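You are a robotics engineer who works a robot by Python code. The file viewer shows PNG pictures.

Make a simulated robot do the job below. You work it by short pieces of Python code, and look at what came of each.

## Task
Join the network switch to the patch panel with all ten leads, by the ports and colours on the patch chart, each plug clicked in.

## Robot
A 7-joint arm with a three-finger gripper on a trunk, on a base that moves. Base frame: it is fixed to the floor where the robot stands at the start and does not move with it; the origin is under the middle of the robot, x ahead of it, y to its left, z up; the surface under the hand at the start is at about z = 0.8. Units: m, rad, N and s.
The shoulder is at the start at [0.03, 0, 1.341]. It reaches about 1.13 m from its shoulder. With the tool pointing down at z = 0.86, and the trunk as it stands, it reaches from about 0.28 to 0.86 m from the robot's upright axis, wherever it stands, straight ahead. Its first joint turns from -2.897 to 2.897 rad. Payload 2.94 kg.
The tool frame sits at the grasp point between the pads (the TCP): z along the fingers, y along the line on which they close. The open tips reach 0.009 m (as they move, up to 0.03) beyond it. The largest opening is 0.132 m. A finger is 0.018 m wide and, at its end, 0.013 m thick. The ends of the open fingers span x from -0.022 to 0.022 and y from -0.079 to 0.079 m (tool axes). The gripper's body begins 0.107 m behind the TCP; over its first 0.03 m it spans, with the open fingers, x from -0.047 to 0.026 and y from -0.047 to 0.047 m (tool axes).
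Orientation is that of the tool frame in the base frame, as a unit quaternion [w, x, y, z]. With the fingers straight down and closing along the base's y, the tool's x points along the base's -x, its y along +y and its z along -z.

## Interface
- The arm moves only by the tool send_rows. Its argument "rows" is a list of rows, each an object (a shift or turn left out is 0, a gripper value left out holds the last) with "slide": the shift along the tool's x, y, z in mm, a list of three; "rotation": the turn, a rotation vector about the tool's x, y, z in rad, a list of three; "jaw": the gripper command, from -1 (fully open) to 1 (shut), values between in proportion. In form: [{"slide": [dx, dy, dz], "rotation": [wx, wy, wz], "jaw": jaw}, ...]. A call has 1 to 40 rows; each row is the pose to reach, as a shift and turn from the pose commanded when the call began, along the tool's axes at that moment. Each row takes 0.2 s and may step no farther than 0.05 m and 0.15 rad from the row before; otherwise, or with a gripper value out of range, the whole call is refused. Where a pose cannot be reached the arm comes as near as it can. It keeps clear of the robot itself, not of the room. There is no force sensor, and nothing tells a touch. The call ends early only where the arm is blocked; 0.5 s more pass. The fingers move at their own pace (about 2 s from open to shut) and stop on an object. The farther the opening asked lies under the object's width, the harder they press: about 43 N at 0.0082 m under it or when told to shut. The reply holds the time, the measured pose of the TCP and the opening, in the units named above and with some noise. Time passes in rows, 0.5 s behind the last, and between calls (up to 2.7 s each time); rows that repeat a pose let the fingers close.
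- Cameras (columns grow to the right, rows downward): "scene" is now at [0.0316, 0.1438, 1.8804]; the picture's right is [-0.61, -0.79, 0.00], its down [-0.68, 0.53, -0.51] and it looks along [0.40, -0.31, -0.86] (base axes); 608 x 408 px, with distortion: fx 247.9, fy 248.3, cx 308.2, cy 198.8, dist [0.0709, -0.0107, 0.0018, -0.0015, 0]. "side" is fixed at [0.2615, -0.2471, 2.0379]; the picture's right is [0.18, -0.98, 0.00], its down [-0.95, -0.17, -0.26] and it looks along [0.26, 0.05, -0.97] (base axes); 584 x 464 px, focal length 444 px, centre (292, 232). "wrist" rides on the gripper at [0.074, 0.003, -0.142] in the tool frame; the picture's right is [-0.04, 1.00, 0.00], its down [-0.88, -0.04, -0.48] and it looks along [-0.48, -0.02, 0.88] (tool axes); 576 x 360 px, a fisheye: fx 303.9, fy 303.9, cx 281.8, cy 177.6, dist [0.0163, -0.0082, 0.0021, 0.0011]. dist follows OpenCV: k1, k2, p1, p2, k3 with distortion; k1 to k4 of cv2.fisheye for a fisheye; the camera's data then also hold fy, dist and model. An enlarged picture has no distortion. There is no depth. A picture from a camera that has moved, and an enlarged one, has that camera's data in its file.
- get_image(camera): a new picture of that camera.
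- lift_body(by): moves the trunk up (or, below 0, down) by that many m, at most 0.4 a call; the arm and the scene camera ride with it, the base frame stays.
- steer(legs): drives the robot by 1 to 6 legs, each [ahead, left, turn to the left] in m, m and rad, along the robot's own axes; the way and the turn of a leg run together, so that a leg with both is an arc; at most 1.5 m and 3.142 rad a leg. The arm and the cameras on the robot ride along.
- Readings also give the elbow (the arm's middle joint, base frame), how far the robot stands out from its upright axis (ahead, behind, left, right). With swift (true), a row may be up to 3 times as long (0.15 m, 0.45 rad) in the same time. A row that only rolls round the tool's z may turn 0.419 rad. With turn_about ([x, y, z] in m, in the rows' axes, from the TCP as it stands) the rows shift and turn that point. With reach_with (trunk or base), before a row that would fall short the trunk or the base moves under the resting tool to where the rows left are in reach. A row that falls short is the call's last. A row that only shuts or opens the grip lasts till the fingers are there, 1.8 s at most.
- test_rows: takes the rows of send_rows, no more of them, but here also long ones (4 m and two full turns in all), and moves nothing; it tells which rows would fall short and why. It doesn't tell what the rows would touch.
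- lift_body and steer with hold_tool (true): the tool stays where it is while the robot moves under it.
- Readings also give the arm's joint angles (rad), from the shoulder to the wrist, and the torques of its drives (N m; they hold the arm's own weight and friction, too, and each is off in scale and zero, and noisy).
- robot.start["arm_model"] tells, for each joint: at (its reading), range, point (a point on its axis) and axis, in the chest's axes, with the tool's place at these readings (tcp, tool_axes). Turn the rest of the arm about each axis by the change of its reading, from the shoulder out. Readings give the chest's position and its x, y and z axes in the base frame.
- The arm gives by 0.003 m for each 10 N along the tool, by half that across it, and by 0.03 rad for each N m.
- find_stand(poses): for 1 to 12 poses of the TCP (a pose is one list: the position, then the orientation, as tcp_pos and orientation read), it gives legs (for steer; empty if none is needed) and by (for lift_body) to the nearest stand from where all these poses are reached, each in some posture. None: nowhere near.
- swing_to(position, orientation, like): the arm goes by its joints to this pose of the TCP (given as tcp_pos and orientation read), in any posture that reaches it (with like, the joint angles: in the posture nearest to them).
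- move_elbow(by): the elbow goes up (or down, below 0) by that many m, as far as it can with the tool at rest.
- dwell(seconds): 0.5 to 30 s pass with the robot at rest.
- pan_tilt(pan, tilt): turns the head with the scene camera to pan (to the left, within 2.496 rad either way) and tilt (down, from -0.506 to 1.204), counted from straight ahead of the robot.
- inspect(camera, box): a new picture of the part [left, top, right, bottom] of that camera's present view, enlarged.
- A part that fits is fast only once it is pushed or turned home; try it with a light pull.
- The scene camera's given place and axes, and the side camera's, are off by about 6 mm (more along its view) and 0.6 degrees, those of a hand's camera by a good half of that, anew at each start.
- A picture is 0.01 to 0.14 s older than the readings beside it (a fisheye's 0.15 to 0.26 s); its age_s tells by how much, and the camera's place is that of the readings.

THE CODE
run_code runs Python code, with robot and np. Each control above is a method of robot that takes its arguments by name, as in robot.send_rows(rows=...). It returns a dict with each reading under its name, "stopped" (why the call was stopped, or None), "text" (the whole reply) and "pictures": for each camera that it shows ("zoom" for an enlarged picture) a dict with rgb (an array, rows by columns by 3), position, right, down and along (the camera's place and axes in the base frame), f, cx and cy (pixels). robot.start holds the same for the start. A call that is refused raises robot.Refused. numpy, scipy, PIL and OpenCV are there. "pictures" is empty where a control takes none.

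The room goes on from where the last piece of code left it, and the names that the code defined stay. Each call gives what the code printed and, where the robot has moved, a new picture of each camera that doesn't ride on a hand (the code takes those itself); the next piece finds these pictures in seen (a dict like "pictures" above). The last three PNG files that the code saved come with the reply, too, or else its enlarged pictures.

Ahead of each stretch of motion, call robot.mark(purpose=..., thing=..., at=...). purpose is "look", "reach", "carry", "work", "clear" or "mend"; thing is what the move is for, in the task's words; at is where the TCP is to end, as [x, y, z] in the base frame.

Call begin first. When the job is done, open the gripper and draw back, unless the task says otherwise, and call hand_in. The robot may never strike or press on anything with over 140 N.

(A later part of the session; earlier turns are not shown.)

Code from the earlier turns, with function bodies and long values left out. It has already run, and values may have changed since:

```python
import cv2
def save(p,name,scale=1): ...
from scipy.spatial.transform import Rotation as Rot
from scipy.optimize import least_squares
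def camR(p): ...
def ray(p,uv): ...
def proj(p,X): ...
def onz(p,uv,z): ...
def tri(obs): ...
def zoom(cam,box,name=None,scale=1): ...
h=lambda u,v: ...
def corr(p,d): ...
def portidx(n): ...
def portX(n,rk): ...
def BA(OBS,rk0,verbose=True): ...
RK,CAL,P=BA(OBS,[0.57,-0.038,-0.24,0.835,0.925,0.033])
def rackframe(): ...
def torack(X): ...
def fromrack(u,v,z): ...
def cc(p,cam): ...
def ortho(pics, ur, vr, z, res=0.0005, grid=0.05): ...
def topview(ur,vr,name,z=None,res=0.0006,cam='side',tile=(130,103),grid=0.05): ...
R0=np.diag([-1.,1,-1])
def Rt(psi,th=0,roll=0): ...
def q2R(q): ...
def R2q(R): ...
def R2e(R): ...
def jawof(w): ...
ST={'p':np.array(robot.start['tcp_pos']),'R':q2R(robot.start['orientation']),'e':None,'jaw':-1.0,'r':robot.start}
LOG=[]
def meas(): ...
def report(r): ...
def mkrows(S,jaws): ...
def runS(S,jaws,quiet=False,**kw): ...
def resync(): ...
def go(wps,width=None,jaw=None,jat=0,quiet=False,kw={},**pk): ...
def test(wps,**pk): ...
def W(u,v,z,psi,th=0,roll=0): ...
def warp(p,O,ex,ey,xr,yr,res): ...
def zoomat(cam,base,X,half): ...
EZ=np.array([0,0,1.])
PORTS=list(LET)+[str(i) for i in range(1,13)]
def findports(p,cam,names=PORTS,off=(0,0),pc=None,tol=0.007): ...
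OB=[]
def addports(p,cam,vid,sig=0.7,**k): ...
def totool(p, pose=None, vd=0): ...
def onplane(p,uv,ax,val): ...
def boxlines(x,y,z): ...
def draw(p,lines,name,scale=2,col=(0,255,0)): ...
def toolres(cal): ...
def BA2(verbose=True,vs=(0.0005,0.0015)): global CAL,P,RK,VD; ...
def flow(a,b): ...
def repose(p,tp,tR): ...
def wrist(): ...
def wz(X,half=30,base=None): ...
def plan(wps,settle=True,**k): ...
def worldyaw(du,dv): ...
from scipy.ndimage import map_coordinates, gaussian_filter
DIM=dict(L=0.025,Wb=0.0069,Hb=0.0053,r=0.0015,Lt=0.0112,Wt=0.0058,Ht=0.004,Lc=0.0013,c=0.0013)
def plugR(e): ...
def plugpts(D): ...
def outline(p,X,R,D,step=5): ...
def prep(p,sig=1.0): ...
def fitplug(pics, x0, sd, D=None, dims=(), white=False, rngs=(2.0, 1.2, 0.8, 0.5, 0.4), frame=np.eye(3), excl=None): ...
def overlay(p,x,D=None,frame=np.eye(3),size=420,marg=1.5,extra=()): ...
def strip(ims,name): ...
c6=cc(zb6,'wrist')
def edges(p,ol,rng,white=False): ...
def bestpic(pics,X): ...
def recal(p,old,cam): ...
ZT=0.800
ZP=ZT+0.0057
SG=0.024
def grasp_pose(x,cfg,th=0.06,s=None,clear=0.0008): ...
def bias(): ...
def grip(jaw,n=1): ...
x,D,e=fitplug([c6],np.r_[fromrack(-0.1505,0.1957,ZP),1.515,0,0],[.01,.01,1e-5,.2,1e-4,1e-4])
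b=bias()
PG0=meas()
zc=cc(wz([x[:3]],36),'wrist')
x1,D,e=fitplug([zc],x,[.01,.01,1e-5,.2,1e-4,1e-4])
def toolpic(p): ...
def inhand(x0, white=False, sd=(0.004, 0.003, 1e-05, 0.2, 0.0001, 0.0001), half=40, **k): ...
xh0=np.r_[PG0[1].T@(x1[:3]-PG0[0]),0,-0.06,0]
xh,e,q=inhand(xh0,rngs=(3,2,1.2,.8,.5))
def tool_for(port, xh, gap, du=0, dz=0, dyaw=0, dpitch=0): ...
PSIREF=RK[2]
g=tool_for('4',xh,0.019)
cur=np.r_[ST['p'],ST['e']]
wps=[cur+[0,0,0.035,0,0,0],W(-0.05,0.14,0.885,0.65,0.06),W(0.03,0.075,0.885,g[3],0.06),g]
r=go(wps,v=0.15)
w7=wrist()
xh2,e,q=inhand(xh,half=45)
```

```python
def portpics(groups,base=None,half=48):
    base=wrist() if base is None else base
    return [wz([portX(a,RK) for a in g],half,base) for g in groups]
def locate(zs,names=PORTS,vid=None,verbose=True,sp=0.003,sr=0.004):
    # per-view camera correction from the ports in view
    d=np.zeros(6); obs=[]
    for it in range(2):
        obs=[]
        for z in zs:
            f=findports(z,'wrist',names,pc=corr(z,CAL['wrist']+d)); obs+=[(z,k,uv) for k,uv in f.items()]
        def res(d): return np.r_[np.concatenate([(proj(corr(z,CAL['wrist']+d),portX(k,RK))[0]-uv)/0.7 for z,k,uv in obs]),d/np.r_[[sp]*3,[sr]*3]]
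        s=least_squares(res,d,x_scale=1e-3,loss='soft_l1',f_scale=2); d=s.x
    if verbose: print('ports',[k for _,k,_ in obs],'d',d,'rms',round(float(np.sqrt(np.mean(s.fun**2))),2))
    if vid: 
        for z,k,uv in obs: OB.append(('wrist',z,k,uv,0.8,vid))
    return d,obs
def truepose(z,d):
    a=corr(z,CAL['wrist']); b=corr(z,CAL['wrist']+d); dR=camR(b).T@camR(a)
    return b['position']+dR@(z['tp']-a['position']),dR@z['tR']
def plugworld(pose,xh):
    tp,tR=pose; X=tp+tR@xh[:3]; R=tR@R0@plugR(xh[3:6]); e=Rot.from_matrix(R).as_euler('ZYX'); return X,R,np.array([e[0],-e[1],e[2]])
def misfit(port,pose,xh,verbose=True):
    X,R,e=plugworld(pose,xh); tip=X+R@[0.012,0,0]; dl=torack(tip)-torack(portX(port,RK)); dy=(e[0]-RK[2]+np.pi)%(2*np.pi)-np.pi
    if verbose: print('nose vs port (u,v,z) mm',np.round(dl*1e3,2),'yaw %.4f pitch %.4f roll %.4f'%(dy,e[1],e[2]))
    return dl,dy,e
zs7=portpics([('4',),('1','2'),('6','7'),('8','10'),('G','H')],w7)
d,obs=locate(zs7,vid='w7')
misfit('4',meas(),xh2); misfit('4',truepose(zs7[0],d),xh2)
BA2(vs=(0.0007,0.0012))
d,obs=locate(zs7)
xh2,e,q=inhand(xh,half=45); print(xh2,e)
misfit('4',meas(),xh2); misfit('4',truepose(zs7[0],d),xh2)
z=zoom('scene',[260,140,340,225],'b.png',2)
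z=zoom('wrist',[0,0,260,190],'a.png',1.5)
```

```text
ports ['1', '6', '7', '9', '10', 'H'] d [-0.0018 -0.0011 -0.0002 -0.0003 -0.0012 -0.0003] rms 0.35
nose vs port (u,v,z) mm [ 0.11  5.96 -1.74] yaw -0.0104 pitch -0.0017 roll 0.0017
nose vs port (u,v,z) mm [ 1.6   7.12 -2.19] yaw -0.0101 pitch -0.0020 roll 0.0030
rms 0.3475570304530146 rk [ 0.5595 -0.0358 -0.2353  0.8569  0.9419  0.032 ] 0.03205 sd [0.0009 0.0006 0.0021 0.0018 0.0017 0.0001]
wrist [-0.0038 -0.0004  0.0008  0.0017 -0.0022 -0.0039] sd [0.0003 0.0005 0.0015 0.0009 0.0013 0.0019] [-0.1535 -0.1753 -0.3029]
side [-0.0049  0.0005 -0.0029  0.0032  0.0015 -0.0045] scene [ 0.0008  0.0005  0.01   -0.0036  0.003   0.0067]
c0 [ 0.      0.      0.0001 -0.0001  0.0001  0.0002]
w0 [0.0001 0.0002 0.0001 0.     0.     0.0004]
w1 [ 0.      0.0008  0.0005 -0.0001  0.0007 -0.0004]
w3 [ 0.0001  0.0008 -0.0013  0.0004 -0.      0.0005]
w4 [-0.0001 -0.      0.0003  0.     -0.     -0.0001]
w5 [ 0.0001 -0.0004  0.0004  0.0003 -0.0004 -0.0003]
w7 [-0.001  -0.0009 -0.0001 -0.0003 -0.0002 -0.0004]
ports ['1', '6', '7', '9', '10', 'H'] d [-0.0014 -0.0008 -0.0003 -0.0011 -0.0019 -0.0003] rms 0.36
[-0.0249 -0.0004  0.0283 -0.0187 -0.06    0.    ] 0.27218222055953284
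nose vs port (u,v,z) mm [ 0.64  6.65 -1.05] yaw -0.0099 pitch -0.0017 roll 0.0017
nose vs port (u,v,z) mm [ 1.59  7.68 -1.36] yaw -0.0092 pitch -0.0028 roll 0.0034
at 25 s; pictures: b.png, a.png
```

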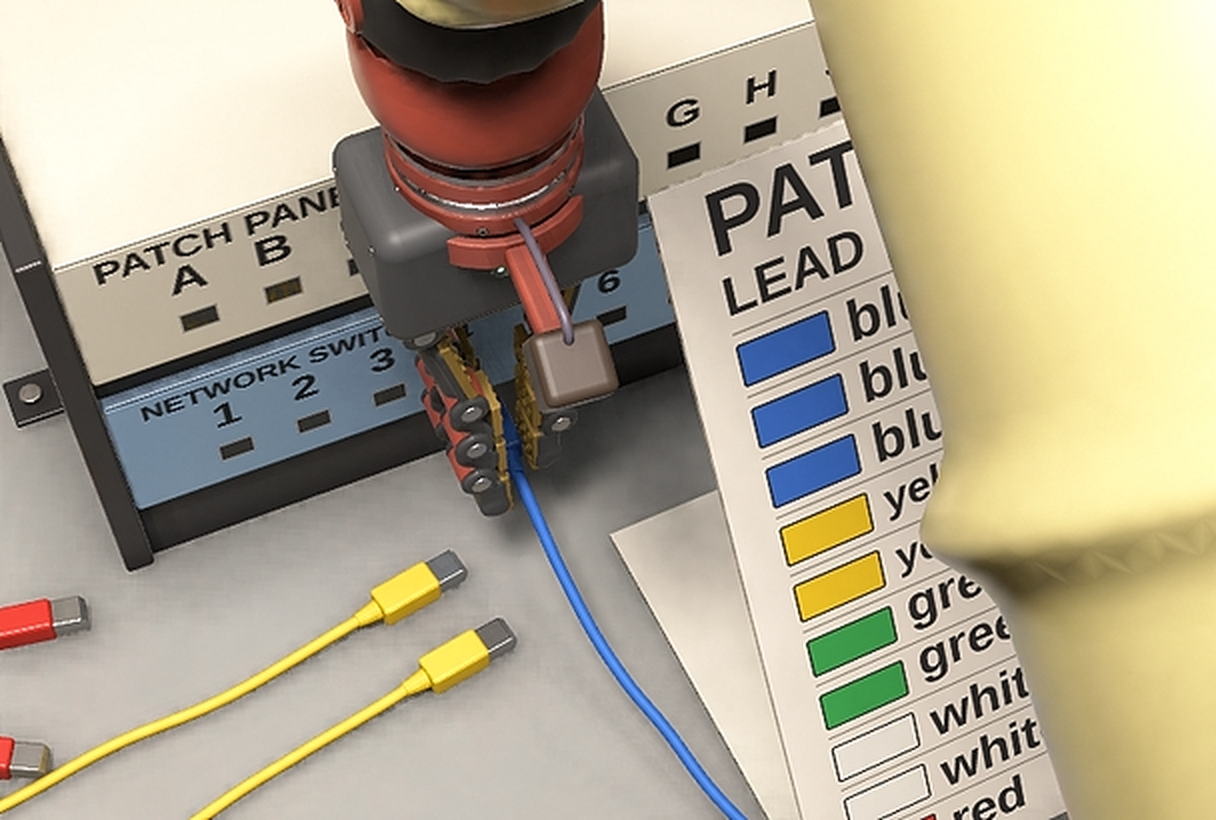

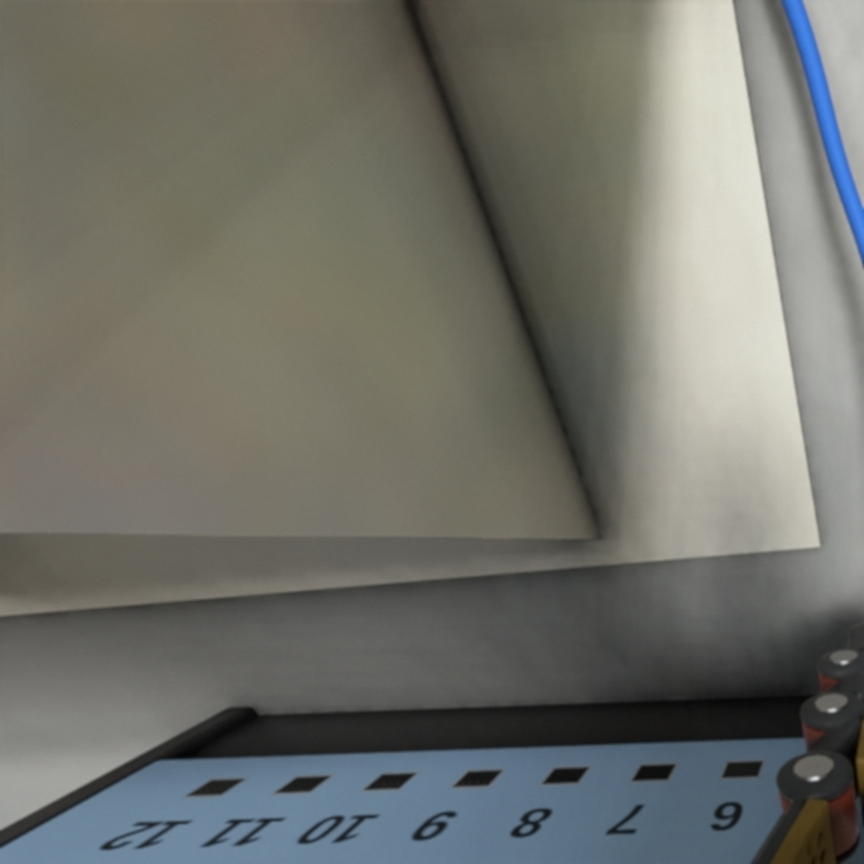

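```python
zr=cc(repose(z,*meas()),'wrist')
for nm,uv in[('rib foot',(600,540)),('rib foot2',(410,0)),('base corner',(820,547)),('base edge',(0,617))]: print(nm,torack(onz(zr,(uv[0]/1.5,uv[1]/1.5),0.801)))
o,n,t=rackframe(); ur=torack(onz(zr,(400,360),0.801))[0]
for uv in[(300,536),(0,533)]:
    oo,dd=ray(zr,(uv[0]/1.5,uv[1]/1.5)); k=(ur-(oo-o)@t)/(dd@t); print('rib edge',torack(oo+dd*k))
ims=[]
for zq,pn in[(zs7[0],'4'),(zs7[1],'1'),(zs7[2],'7'),(zs7[4],'H')]:
    im,m=warp(corr(zq,CAL['wrist']+d),portX(pn,RK),t,-EZ,(-0.012,0.012),(-0.009,0.009),0.0001); ims.append(im)
    g_=im.astype(float).mean(2); px=g_[70:110].mean(0); py=g_[:,90:150].mean(1)
    print(pn,[(round((i+1-120)*0.1,1),round(v,1)) for i,v in enumerate(np.diff(px)) if abs(v)>1.2 and abs(v)==np.abs(np.diff(px))[max(0,i-2):i+3].max()],[(round((i+1-90)*0.1,1),round(v,1)) for i,v in enumerate(np.diff(py)) if abs(v)>1 and abs(v)==np.abs(np.diff(py))[max(0,i-2):i+3].max()])
strip(ims,'a.png')
```

```text
rib foot [0.2143 0.0677 0.801 ]
rib foot2 [0.2187 0.2055 0.801 ]
base corner [0.1307 0.0618 0.801 ]
base edge [0.4674 0.0461 0.801 ]
rib edge [0.2143 0.0994 0.908 ]
rib edge [0.2143 0.11   0.9442]
4 [(-11.6, np.float64(-10.4)), (-10.8, np.float64(6.2)), (-10.2, np.float64(-2.2)), (-9.8, np.float64(-2.3)), (-9.3, np.float64(-3.8)), (-8.9, np.float64(4.2)), (-8.4, np.float64(8.0)), (-7.1, np.float64(8.6)), (-6.5, np.float64(-13.6)), (-4.2, np.float64(-1.5)), (6.5, np.float64(13.2)), (7.1, np.float64(-7.0))] [(-5.1, np.float64(3.6)), (-4.4, np.float64(-9.6)), (-1.3, np.float64(1.6)), (-0.6, np.float64(3.0)), (4.6, np.float64(7.9)), (5.3, np.float64(-3.1)), (6.8, np.float64(-2.0)), (8.8, np.float64(2.5))]
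1 [(-7.5, np.float64(-2.0)), (-7.1, np.float64(4.9)), (-6.6, np.float64(-21.5)), (6.4, np.float64(21.6)), (7.0, np.float64(-5.8)), (7.4, np.float64(2.1))] [(-5.2, np.float64(4.0)), (-4.5, np.float64(-16.8)), (4.4, np.float64(15.2)), (5.2, np.float64(-3.4)), (5.7, np.float64(1.1))]
7 [(-7.4, np.float64(-1.9)), (-7.1, np.float64(3.7)), (-6.5, np.float64(-18.8)), (6.5, np.float64(19.2)), (7.0, np.float64(-3.4)), (7.4, np.float64(2.0))] [(-5.7, np.float64(-1.2)), (-5.2, np.float64(3.8)), (-4.5, np.float64(-13.7)), (-3.8, np.float64(-1.1)), (-2.8, np.float64(-1.1)), (4.5, np.float64(12.9)), (5.2, np.float64(-2.1))]
H [(-7.2, np.float64(-6.2)), (-6.4, np.float64(-19.1)), (6.5, np.float64(19.2)), (7.3, np.float64(6.6))] [(-5.5, np.float64(-8.8)), (-5.1, np.float64(2.7)), (-4.6, np.float64(-21.7)), (-2.7, np.float64(-1.0)), (0.1, np.float64(-1.8)), (0.5, np.float64(1.5)), (0.9, np.float64(-1.5)), (1.3, np.float64(1.7)), (1.7, np.float64(-2.3)), (2.1, np.float64(2.4)), (2.5, np.float64(-3.7)), (2.9, np.float64(1.9)), (3.2, np.float64(-2.5)), (3.6, np.float64(1.6)), (4.4, np.float64(22.5)), (5.3, np.float64(7.7))]
at 25 s; pictures: a.png
```

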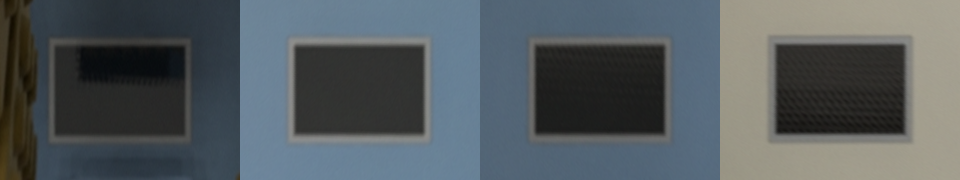

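```python
def findports(p,cam,names=PORTS,off=(0,0),pc=None,rng=0.005):
    o,n,t=rackframe(); pc=cc(p,cam) if pc is None else pc; out={}; res=0.0001; N=int(rng/res); hx,hy=65,45
    for nme in names:
        X=portX(nme,RK)+t*off[0]-EZ*off[1]
        uv=proj(pc,[X+t*a+EZ*b for a in(-.009,.009) for b in(-.007,.007)]); H,Wd=p['rgb'].shape[:2]
        if uv.min()<2 or uv[:,0].max()>Wd-2 or uv[:,1].max()>H-2: continue
        im,m=warp(pc,X,t,-EZ,(-(N+hx+4)*res,(N+hx+4)*res-res/2),(-(N+hy+4)*res,(N+hy+4)*res-res/2),res)
        g=gaussian_filter(np.log(im.astype(np.float32).mean(2)+20),1.5); gx=np.diff(g,axis=1); gy=np.diff(g,axis=0)
        gx=np.clip(gx,-.12,.12); gy=np.clip(gy,-.12,.12)
        sx=cv2.blur(gx,(1,2*hy-11)); sy=cv2.blur(gy,(2*hx-11,1)); cx=N+hx+4; cy=N+hy+4; a=np.arange(-N,N+1)
        l=-sx[np.ix_(cy+a,cx+a-hx-1)]; r_=sx[np.ix_(cy+a,cx+a+hx-1)]; u_=-sy[np.ix_(cy+a-hy-1,cx+a)]; d_=sy[np.ix_(cy+a+hy-1,cx+a)]
        sc=l+r_+u_+d_; i,j=np.unravel_index(np.argmax(sc),sc.shape)
        if i in(0,2*N) or j in(0,2*N) or min(l[i,j],r_[i,j])<0.02 or min(u_[i,j],d_[i,j])<0.008 or min(l[i,j],r_[i,j])<0.4*max(l[i,j],r_[i,j]) or min(u_[i,j],d_[i,j])<0.3*max(u_[i,j],d_[i,j]): continue
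        pk=lambda a_,b_,c_:0.5*(a_-c_)/(a_-2*b_+c_-1e-9)
        du=(a[j]+pk(*sc[i,j-1:j+2]))*res; dz=(a[i]+pk(*sc[i-1:i+2,j]))*res
        out[nme]=proj(pc,X+t*du-EZ*dz)[0]
    return out
OB[:]=[o for o in OB if o[5]!='w7']
d,obs=locate(zs7,vid='w7'); BA2(False,vs=(0.0007,0.0012)); print(RK,CAL['wrist'])
d,obs=locate(zs7); xh2,e,q=inhand(xh,half=45); print(xh2,e)
dl,dy,ee=misfit('4',truepose(zs7[0],d),xh2)
def rel(du=0,dv=0,dz=0,dpsi=0,dth=0,about=None):
    o,n,t=rackframe(); s=np.r_[ST['p'],ST['e']].copy(); s[3]+=dpsi; s[4]+=dth
    if about is not None: s[:3]+=ST['R']@about-Rt(*s[3:6])@about
    s[:3]+=t*du-n*dv+EZ*dz; return s
def nose(xh): return xh[:3]+R0@plugR(xh[3:6])@[0.012,0,0]
g=rel(-dl[0],-(dl[1]-0.0015),-dl[2],-dy,about=nose(xh2))
robot.mark(purpose='carry',thing='blue lead',at=[float(v) for v in g[:3]])
r=go([g],v=0.03); print(r['joint torques'])
zs8=portpics([('4',),('1','2'),('6','7'),('8','10'),('G','H')])
d,obs=locate(zs8); xh3,e,q=inhand(xh2,half=40); print(xh3,e)
misfit('4',meas(),xh3); dl,dy,ee=misfit('4',truepose(zs8[0],d),xh3)
save(zs8[0],'a.png',1.3)
```

```text
ports ['4', '1', '2', '6', '7', '8', '9', '10', 'G', 'H'] d [-0.0013 -0.0009 -0.0001 -0.0004 -0.0014 -0.0003] rms 0.3
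[ 0.5596 -0.0358 -0.2356  0.8567  0.9418  0.0321] [-0.0039 -0.0004  0.0008  0.0014 -0.0026 -0.0042]
ports ['4', '1', '2', '6', '7', '8', '9', '10', 'G', 'H'] d [-0.0013 -0.0008 -0.0001 -0.0012 -0.0014 -0.0002] rms 0.29
[-0.0249 -0.0004  0.0283 -0.0185 -0.06    0.    ] 0.28691665728481525
nose vs port (u,v,z) mm [ 1.62  7.7  -1.3 ] yaw -0.0089 pitch -0.0029 roll 0.0030
t 25.6 stop None rack [0.0957 0.0389 0.8849] e [-0.2184  0.0583  0.0004] w 0.0141 | meas-cmd(u,v,z) mm [ 0.2 -1.1 -0.8] rot [ 0.0014  0.0014 -0.0038] j [0.255, -0.002, 0.803, 1.716, 0.007, 0.562, -0.042] trunk [-0.178, 0.362]
[-0.87, -13.48, -28.52, -11.72, 0.01, -0.09, -0.18]
ports ['1', '2', '6', '7', '8', '9', '10', 'G', 'H'] d [-0.001  -0.0016  0.0008 -0.0019  0.      0.0009] rms 0.35
[-0.0249 -0.0005  0.0283 -0.0199 -0.06    0.    ] 0.2902012419412948
nose vs port (u,v,z) mm [-0.48  0.39  1.36] yaw -0.0028 pitch -0.0017 roll 0.0015
nose vs port (u,v,z) mm [ 0.47  1.62 -0.39] yaw -0.0020 pitch -0.0037 roll 0.0011
at 26 s; pictures: scene, side, a.png
```

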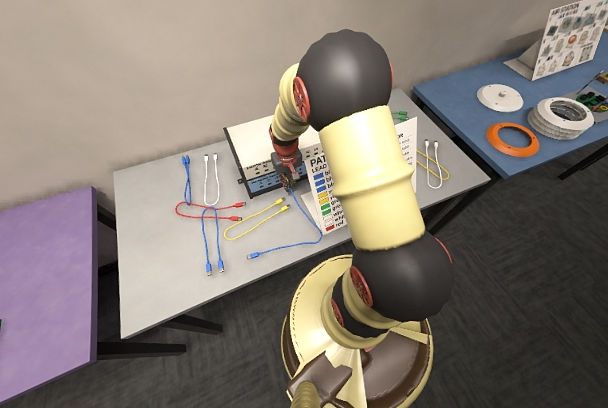

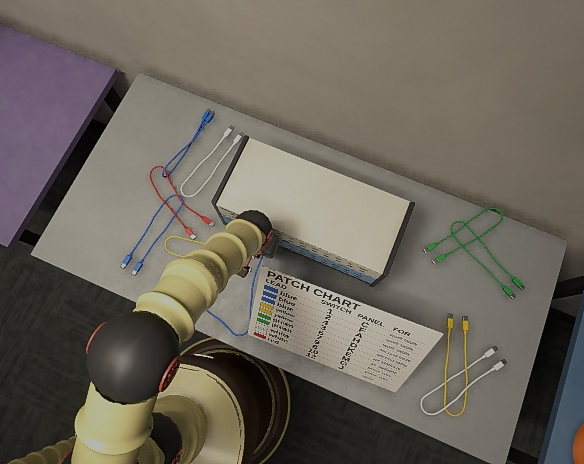

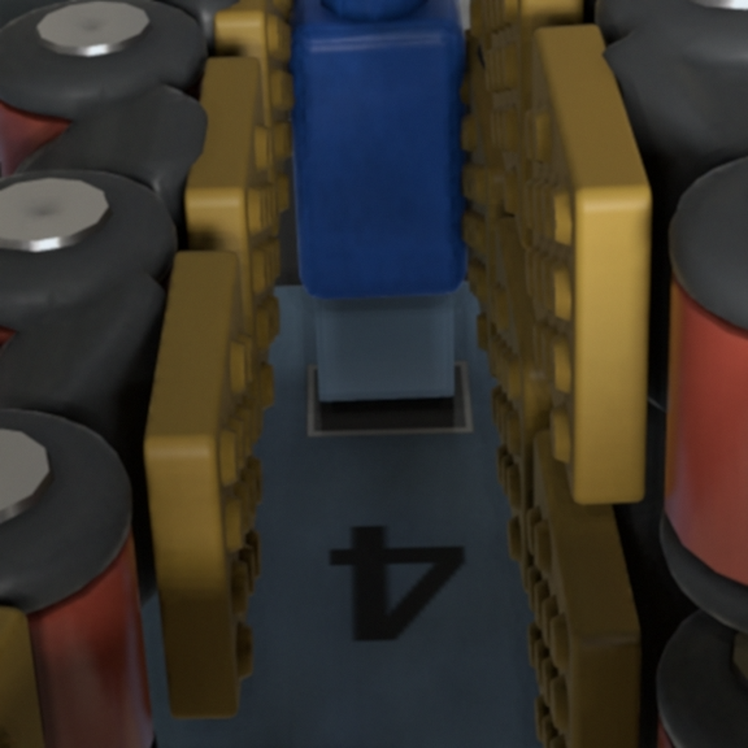

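```python
def check(port,groups,xh,white=False,name='a.png',half=40):
    zs=portpics(groups); d,obs=locate(zs,verbose=False); x,e,q=inhand(xh,half=half,white=white)
    print('ports',len(obs),'d',d,'| hand',x,round(e,2)); 
    out=misfit(port,truepose(zs[0],d),x)
    if name: strip([overlay(q,x,frame=R0,size=500,marg=1.6),cv2.resize(q['rgb'].astype(np.uint8),(500,500))],name)
    return x,out,(zs,d)
G4=[('1','2'),('6','7'),('8','10'),('G','H')]
g=rel(-0.0004,-0.009,0.0002)
robot.mark(purpose='work',thing='blue lead',at=[float(v) for v in rel(0,-0.0136)[:3]])
r=go([g],v=0.02); print(r['joint torques'])
x,out,_=check('4',G4,xh3)
```

```text
t 26.9 stop None rack [0.0969 0.0333 0.8835] e [-0.2185  0.0484 -0.0007] w 0.0141 | meas-cmd(u,v,z) mm [ 1.8  2.3 -2.4] rot [ 0.0025  0.0114 -0.0038] j [0.253, 0.021, 0.794, 1.693, 0.003, 0.583, -0.037] trunk [-0.178, 0.362]
[-1.03, -14.91, -32.75, -16.34, 0.21, -1.72, -0.27]
ports 9 d [ 0.0006  0.0007 -0.0015 -0.0001 -0.001  -0.0004] | hand [-0.0252 -0.0006  0.0283 -0.0307 -0.06    0.    ] 0.33
nose vs port (u,v,z) mm [ 0.28 -5.09  1.27] yaw -0.0133 pitch -0.0117 roll 0.0018
at 27 s; pictures: scene, side, a.png
```

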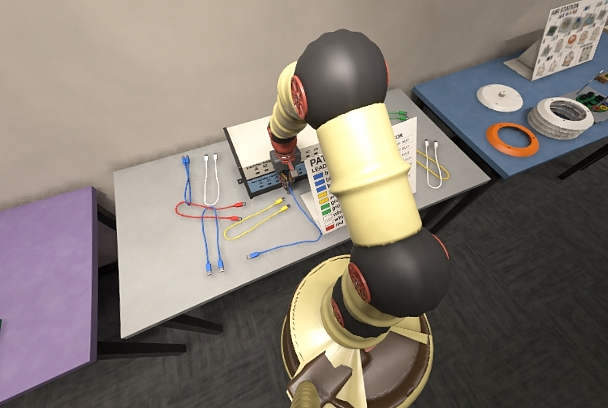

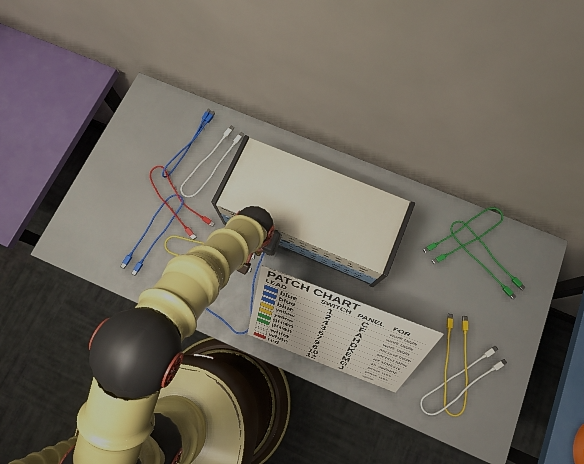

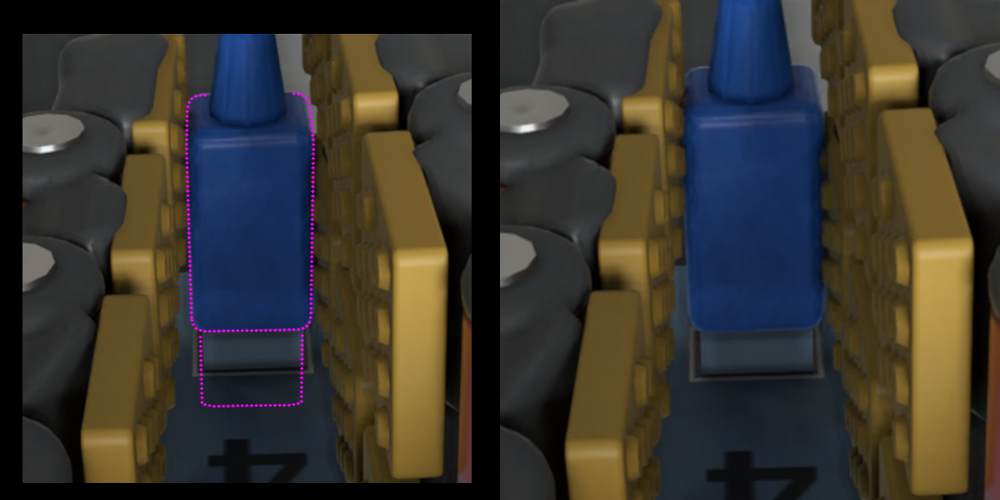

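```python
g=rel(0,-0.009,0,0,0.012,about=nose(xh3))
r=go([g],v=0.02); print(r['joint torques'])
x,out,_=check('4',G4,x)
```

```text
t 28.3 stop None rack [0.0955 0.0281 0.8855] e [-0.2165  0.0563  0.0001] w 0.0141 | meas-cmd(u,v,z) mm [0.4 5.7 0.1] rot [ 0.0042  0.0151 -0.0018] j [0.253, 0.035, 0.791, 1.677, 0.005, 0.583, -0.04] trunk [-0.178, 0.362]
[-0.81, -14.94, -35.0, -20.37, 0.34, -3.66, -0.22]
ports 9 d [-0.0004 -0.0002  0.0007  0.0003  0.0001  0.0005] | hand [-0.0252 -0.0006  0.0283 -0.0277 -0.06    0.    ] 0.28
nose vs port (u,v,z) mm [ -0.05 -10.93   1.27] yaw -0.0082 pitch -0.0034 roll 0.0013
at 28 s; pictures: scene, side, a.png
```

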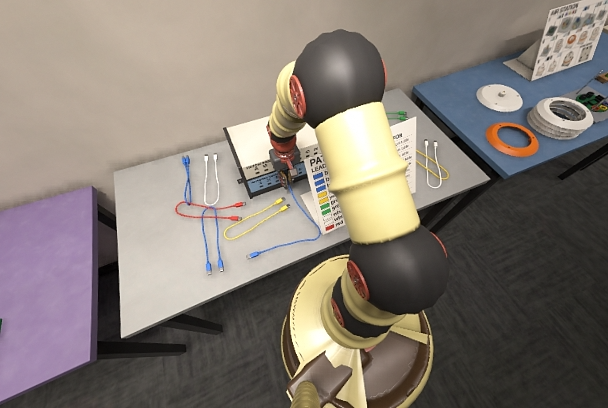

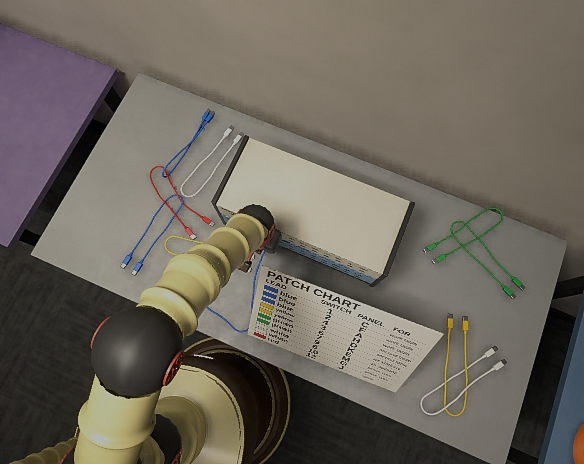

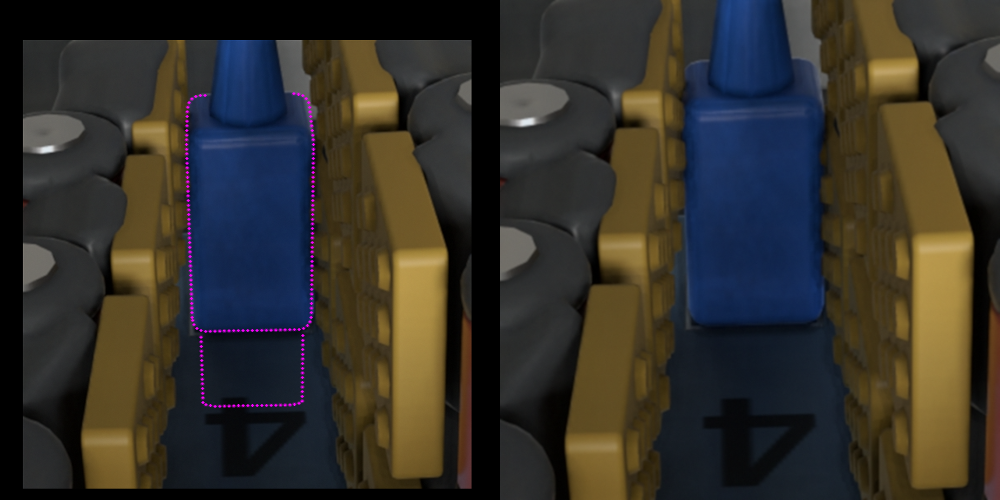

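```python
g=rel(0,-0.004,0,0,0.006,about=nose(xh3))
r=go([g],v=0.02); print(r['joint torques'])
x,out,_=check('4',G4,x)
```

```text
t 29.0 stop None rack [0.0954 0.0278 0.8856] e [-0.2165  0.0504 -0.0006] w 0.0141 | meas-cmd(u,v,z) mm [0.4 9.3 0.4] rot [ 0.0061  0.027  -0.0019] j [0.251, 0.042, 0.789, 1.67, 0.003, 0.59, -0.038] trunk [-0.178, 0.362]
[-0.4, -15.92, -38.56, -25.21, 0.33, -5.3, -0.23]
ports 9 d [-0.0002 -0.0007  0.0006  0.0031  0.0014 -0.0005] | hand [-0.0252 -0.0006  0.0283 -0.0274 -0.06    0.    ] 0.27
nose vs port (u,v,z) mm [ -0.02 -11.04   1.26] yaw -0.0094 pitch -0.0066 roll -0.0001
at 29 s; pictures: scene, side, a.png
```

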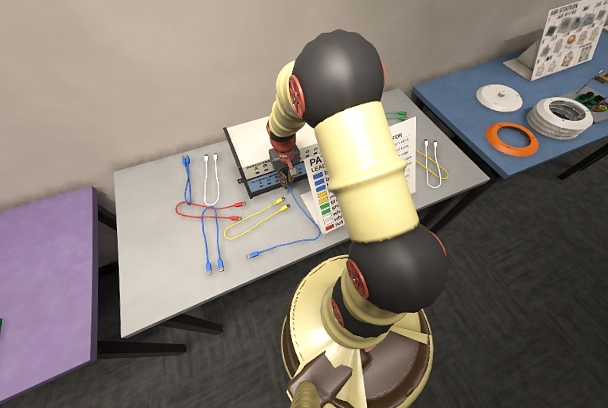

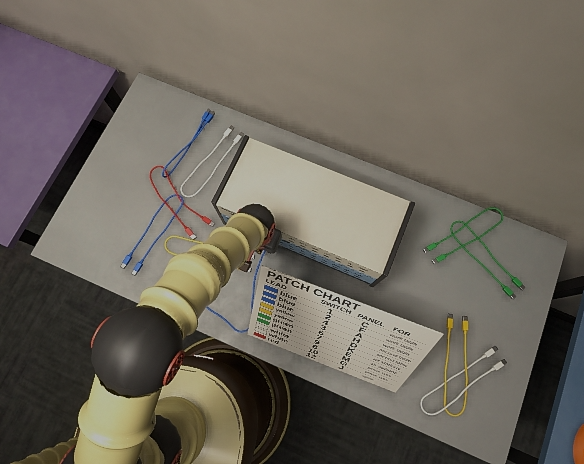

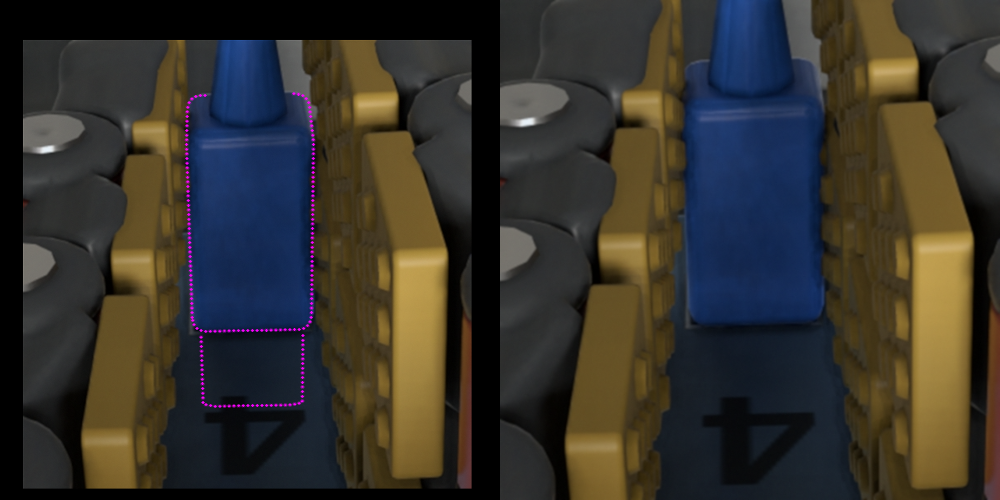

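```python
g=rel(0,0.0145,0,0,-0.028,about=nose(xh3))
r=go([g],v=0.03); print(r['joint torques'])
x,out,_=check('4',G4,x)
```

```text
t 30.5 stop None rack [0.0954 0.0282 0.8855] e [-0.2185  0.0585 -0.0016] w 0.0141 | meas-cmd(u,v,z) mm [ 0.4 -4.1 -0.8] rot [-0.0027 -0.0081 -0.0039] j [0.253, 0.017, 0.792, 1.693, 0.005, 0.574, -0.04] trunk [-0.178, 0.362]
[0.39, -14.34, -26.34, -6.92, 0.04, 1.73, -0.14]
ports 9 d [-0.0004  0.0001  0.0006 -0.001  -0.0005  0.    ] | hand [-0.0252 -0.0006  0.0283 -0.0277 -0.06    0.    ] 0.27
nose vs port (u,v,z) mm [ -0.06 -10.84   1.39] yaw -0.0103 pitch -0.0025 roll 0.0004
at 31 s; pictures: scene, side, a.png
```

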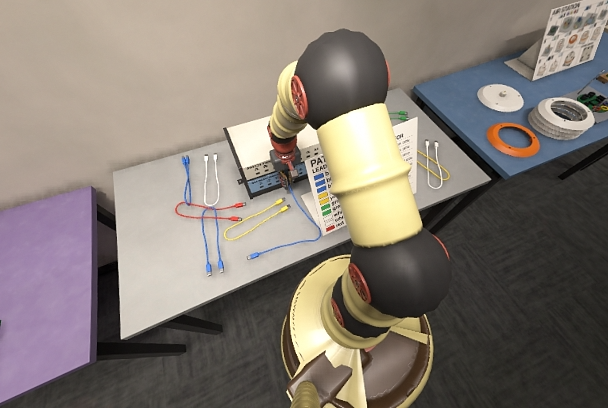

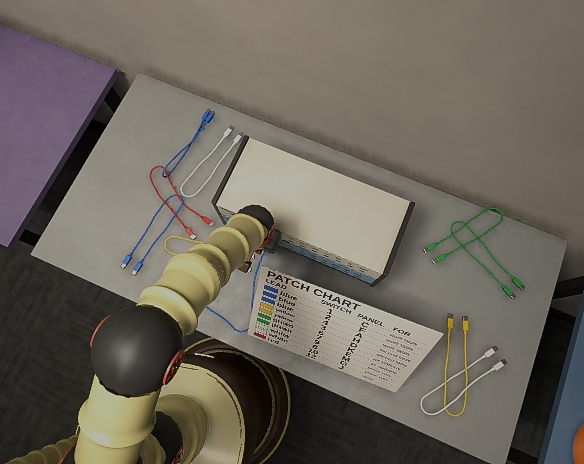

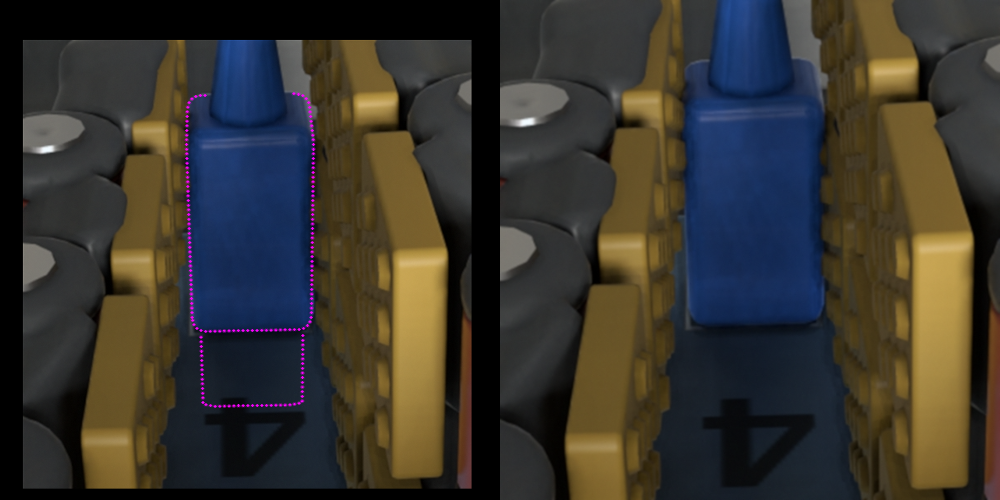

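```python
g=rel(0,0.003,0,0,-0.005,about=nose(xh3))
r=go([g],v=0.03); print(r['joint torques'])
x,out,_=check('4',G4,x)
```

```text
t 31.3 stop None rack [0.0952 0.0306 0.8848] e [-0.2183  0.0539  0.0039] w 0.0141 | meas-cmd(u,v,z) mm [ 0.1 -4.5 -1.7] rot [ 0.0026 -0.0097 -0.0037] j [0.255, 0.014, 0.794, 1.698, 0.01, 0.576, -0.044] trunk [-0.178, 0.362]
[-1.15, -14.12, -25.89, -6.46, 0.28, 1.97, -0.32]
ports 9 d [-0.0005  0.001   0.0004  0.0001  0.0013  0.0001] | hand [-0.0252 -0.0006  0.0283 -0.0256 -0.06    0.    ] 0.29
nose vs port (u,v,z) mm [-0.04 -9.09  1.29] yaw -0.0089 pitch -0.0062 roll 0.0041
at 31 s; pictures: scene, side, a.png
```

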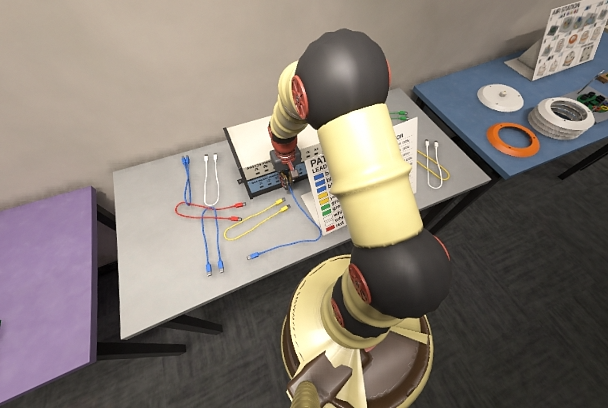

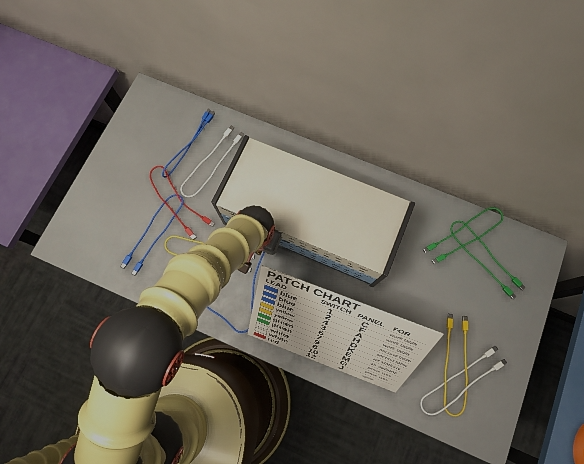

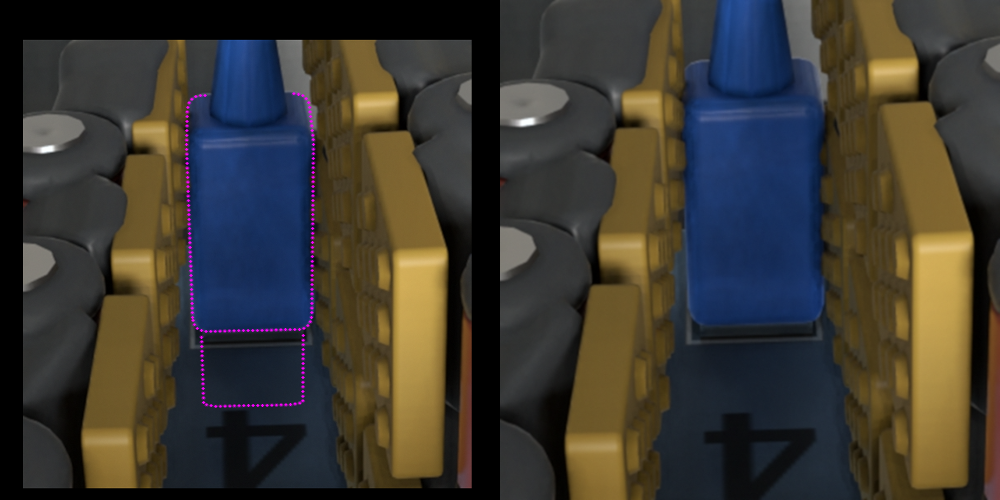

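```python
robot.mark(purpose='mend',thing='blue lead',at=[float(v) for v in rel(0,0.010)[:3]])
g=rel(0,0.010,0,0,0.015,about=nose(xh3))
r=go([g],v=0.03); print(r['joint torques'])
x,out,_=check('4',G4,x,name='a.png')
```

```text
t 32.5 stop None rack [0.0952 0.0448 0.884 ] e [-0.2085  0.0583  0.0001] w 0.0141 | meas-cmd(u,v,z) mm [ 0.1 -0.7 -1.9] rot [0.0011 0.0015 0.0061] j [0.251, -0.01, 0.803, 1.73, 0.005, 0.56, -0.045] trunk [-0.178, 0.362]
[0.52, -13.76, -28.34, -10.73, 0.16, -0.09, -0.27]
ports 8 d [ 0.0008  0.0014 -0.0014 -0.0007  0.002  -0.0002] | hand [-0.0252 -0.0006  0.0283 -0.0281 -0.06    0.    ] 0.28
nose vs port (u,v,z) mm [-1.43  5.63  2.32] yaw -0.0022 pitch -0.0024 roll 0.0001
at 32 s; pictures: scene, side, a.png
```

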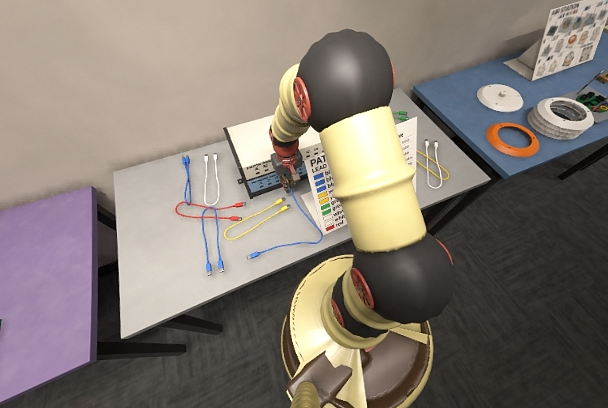

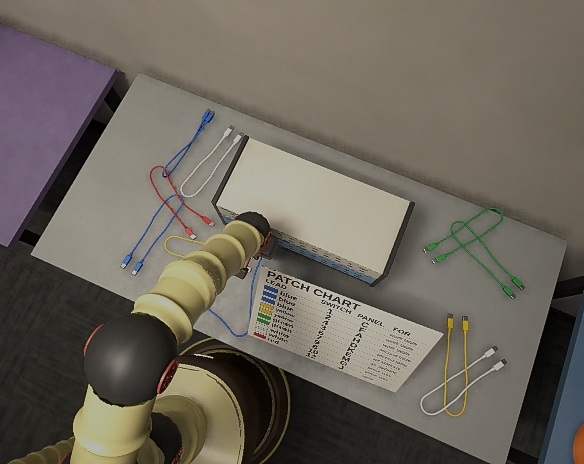

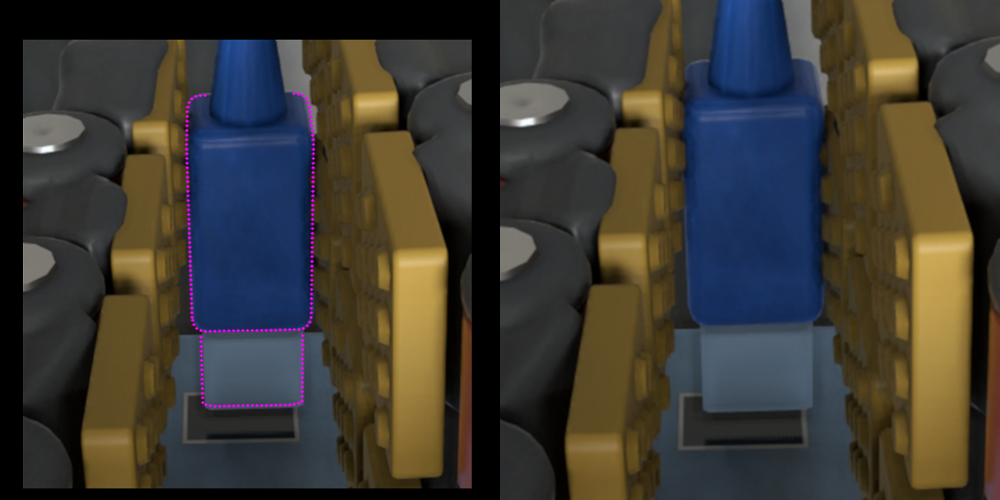

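```python
AM=robot.start['arm_model']
def fk(q,am=AM):
    p=np.array(am['tcp'],float); R=np.array(am['tool_axes'],float).T
    for k in range(6,-1,-1):
        ax=np.array(am['axis'][k],float); ax/=np.linalg.norm(ax); Rk=Rot.from_rotvec(ax*(q[k]-am['at'][k])).as_matrix(); c=np.array(am['point'][k])
        p=c+Rk@(p-c); R=Rk@R
    return p,R
def fkw(r,cp=None):
    p,R=fk(r['joint angles']); C=np.array(r['chest axes']).T
    return (np.array(r['chest position']) if cp is None else cp)+C@p,C@R
ds=[[-1.3,-.8,-.1,-1.2,-1.4,-.2],[-1,-1.6,.8,-1.9,0,.9],[.6,.7,-1.5,-.1,-1,-.4],[-.4,-.2,.7,.3,.1,.5],[-.2,-.7,.6,3.1,1.4,-.5],[-.4,.1,.6,-1,-.5,0],[-.5,1,.4,.1,1.3,.1],[.8,1.4,-1.4,-.7,2,-.2]]
cpm=np.mean([l[2]['chest position'] for l in LOG[-8:]],0)
VIS=[]
for l,dd in zip(LOG[-8:],ds):
    r_=l[2]; z_=repose(w7,r_['tcp_pos'],q2R(r_['orientation'])); tp_,tR_=truepose(z_,np.array(dd)*1e-3); VIS.append((r_,tp_,tR_))
    f,_R=fkw(r_,cpm)
    print('read-vis',np.round((torack(r_['tcp_pos'])-torack(tp_))*1e3,1),'fk-vis',np.round((torack(f)-torack(tp_))*1e3,1),'cmd-vis',np.round((torack(l[0])-torack(tp_))*1e3,1),'chest',r_['chest position'],r_['chest axes'][2],r_['robot x, y, heading'])
```

```text
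read-vis [-1.  -0.9  0.4] fk-vis [-1.8  3.7  3.1] cmd-vis [-0.8  0.1  2.1] chest [0.0038, 0.001, 1.1148] [0.0036, 0.0001, 1.0] [-0.003, 0.0022, -0.001]
read-vis [-1.  -1.2  1.7] fk-vis [-1.7  3.3  3.9] cmd-vis [-1.1 -0.1  2.5] chest [0.0038, 0.001, 1.1148] [0.0037, 0.0001, 1.0] [-0.003, 0.0022, -0.001]
read-vis [ 0.8 -0.2 -1.6] fk-vis [-1.5  3.3  2. ] cmd-vis [-1.  -2.4  0.7] chest [0.0042, -0.0001, 1.1145] [0.0028, 0.0001, 1.0] [-0.0031, 0.0022, -0.001]
read-vis [-0.4  0.2  0.7] fk-vis [-1.5  1.2  2.5] cmd-vis [-0.9 -5.5  0.6] chest [0.0012, 0.0007, 1.1142] [0.0011, 0.0004, 1.0] [-0.0031, 0.0022, -0.001]
read-vis [-0.4  0.1  0.6] fk-vis [-2.1 -0.3  2.4] cmd-vis [-0.8 -9.1  0.2] chest [0.0005, 0.0016, 1.1149] [0.0, 0.0007, 1.0] [-0.0031, 0.0022, -0.001]
read-vis [-0.3  0.3  0.5] fk-vis [-1.3  5.3  3.8] cmd-vis [-0.7  4.3  1.3] chest [0.0061, -0.0002, 1.1153] [0.0056, -0.0004, 1.0] [-0.0028, 0.0021, -0.001]
read-vis [-0.7  1.1 -0.2] fk-vis [-1.3  7.3  2.7] cmd-vis [-0.9  5.6  1.5] chest [0.0059, -0.0004, 1.1153] [0.0057, -0.0006, 1.0] [-0.003, 0.0022, -0.001]
read-vis [ 0.5  0.4 -1.9] fk-vis [-1.5  4.7  1. ] cmd-vis [0.3 1.1 0. ] chest [0.0047, 0.0006, 1.1152] [0.0038, 0.0001, 1.0] [-0.0031, 0.0022, -0.001]
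at 32 s; pictures: none, as the robot has not moved
```

```python
for r_,tp_,tR_ in VIS:
    f,Rf=fkw(r_)
    print('fk-vis',np.round((torack(f)-torack(tp_))*1e3,1),'fk-read',np.round((torack(f)-torack(r_['tcp_pos']))*1e3,1),'rot fk-read',np.round(Rot.from_matrix(Rf@q2R(r_['orientation']).T).as_rotvec()*1e3,1),'rot fk-vis',np.round(Rot.from_matrix(Rf@tR_.T).as_rotvec()*1e3,1))
for l in LOG[:-8]:
    r_=l[2]; f,Rf=fkw(r_); print('fk-read',np.round((torack(f)-torack(r_['tcp_pos']))*1e3,1),np.round(Rot.from_matrix(Rf@q2R(r_['orientation']).T).as_rotvec()*1e3,1))
r_=robot.start; f,Rf=fkw(r_); print('fk-read',np.round((torack(f)-torack(r_['tcp_pos']))*1e3,1))
```

```text
fk-vis [-2.3  3.8  3. ] fk-read [-1.2  4.8  2.6] rot fk-read [-1.3 -3.9 -1.2] rot fk-vis [-2.9 -4.7 -1.8]
fk-vis [-2.1  3.4  3.8] fk-read [-1.2  4.6  2.1] rot fk-read [-1.4 -3.8 -0.3] rot fk-vis [-1.4 -5.7 -1.1]
fk-vis [-0.9  2.7  1.6] fk-read [-1.7  2.9  3.3] rot fk-read [-1.4 -2.5 -0.1] rot fk-vis [-2.5 -2.3 -0.2]
fk-vis [-1.1  3.7  1.8] fk-read [-0.7  3.5  1.1] rot fk-read [-1.  -1.3 -0.6] rot fk-vis [-0.6 -1.1 -1. ]
fk-vis [-2.4  3.1  2.4] fk-read [-2.   3.   1.8] rot fk-read [-1.8 -3.3  1. ] rot fk-vis [-0.1 -0.5  2.2]
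fk-vis [-1.2  2.8  4.2] fk-read [-0.8  2.6  3.7] rot fk-read [-0.6 -4.7  1.4] rot fk-vis [-1.3 -5.6  1.1]
fk-vis [-0.9  5.   3.1] fk-read [-0.2  4.   3.3] rot fk-read [-2.7 -2.8 -0.9] rot fk-vis [-1.5 -3.  -0.3]
fk-vis [-1.8  3.9  1.3] fk-read [-2.3  3.5  3.2] rot fk-read [-1.4  0.5 -1.7] rot fk-vis [-0.1 -0.6 -0.4]
fk-read [-0.9  3.3  2.7] [-2.3 -4.1 -2.7]
fk-read [-1.6  3.1  3.7] [ 1.5 -3.2 -0.8]
fk-read [-1.8  2.5  3. ] [ 0.9 -2.6  0.8]
fk-read [-1.1  3.4  2.6] [ 0.2 -4.6 -1.6]
fk-read [-1.   3.1  1.9] [ 0.2 -4.4  1.2]
fk-read [-3.2  2.3  1.5]
at 32 s; pictures: none, as the robot has not moved
```

```python
robot.mark(purpose='work',thing='blue lead',at=[float(v) for v in rel(0,-0.017)[:3]])
N_=nose(xh3)
r=go([rel(0.0017,-0.0035,-0.001),rel(0.0015,-0.0185,-0.001,0,0.008,about=N_)],v=0.025,rad=0.002); print(r['joint torques'])
x,out,_=check('4',G4,x,name='a.png')
r=go([rel(0,-0.012,0,0,0.028,about=N_)],v=0.025); print(r['joint torques'])
x,out,_=check('4',G4,x,name='b.png')
```

```text
t 34.2 stop None rack [0.0965 0.0321 0.8832] e [-0.2103  0.0537  0.0057] w 0.0141 | meas-cmd(u,v,z) mm [-0.1  4.8 -1.4] rot [0.0093 0.0126 0.0043] j [0.258, 0.026, 0.792, 1.689, 0.016, 0.578, -0.061] trunk [-0.178, 0.362]
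[-0.78, -15.08, -32.68, -17.59, 0.11, -2.73, -0.23]
ports 9 d [-0.0004  0.0003 -0.0013  0.0009 -0.0008  0.0011] | hand [-0.0253 -0.0007  0.0283 -0.0331 -0.06    0.    ] 0.28
nose vs port (u,v,z) mm [ 0.53 -6.46  0.85] yaw -0.0064 pitch -0.0056 roll 0.0075
t 35.6 stop None rack [0.0959 0.0277 0.8839] e [-0.2104  0.0641  0.0027] w 0.0141 | meas-cmd(u,v,z) mm [-0.7 11.7  0.4] rot [0.0101 0.0305 0.0043] j [0.257, 0.038, 0.791, 1.676, 0.014, 0.574, -0.058] trunk [-0.178, 0.362]
[1.21, -15.75, -38.97, -27.01, -0.09, -6.31, -0.04]
ports 9 d [-0.0004  0.0001 -0.0004 -0.0008  0.0012 -0.0005] | hand [-0.0252 -0.0006  0.0283 -0.03   -0.06    0.    ] 0.27
nose vs port (u,v,z) mm [  0.35 -11.08   0.94] yaw -0.0059 pitch 0.0031 roll 0.0039
at 36 s; pictures: scene, side, a.png, b.png
```

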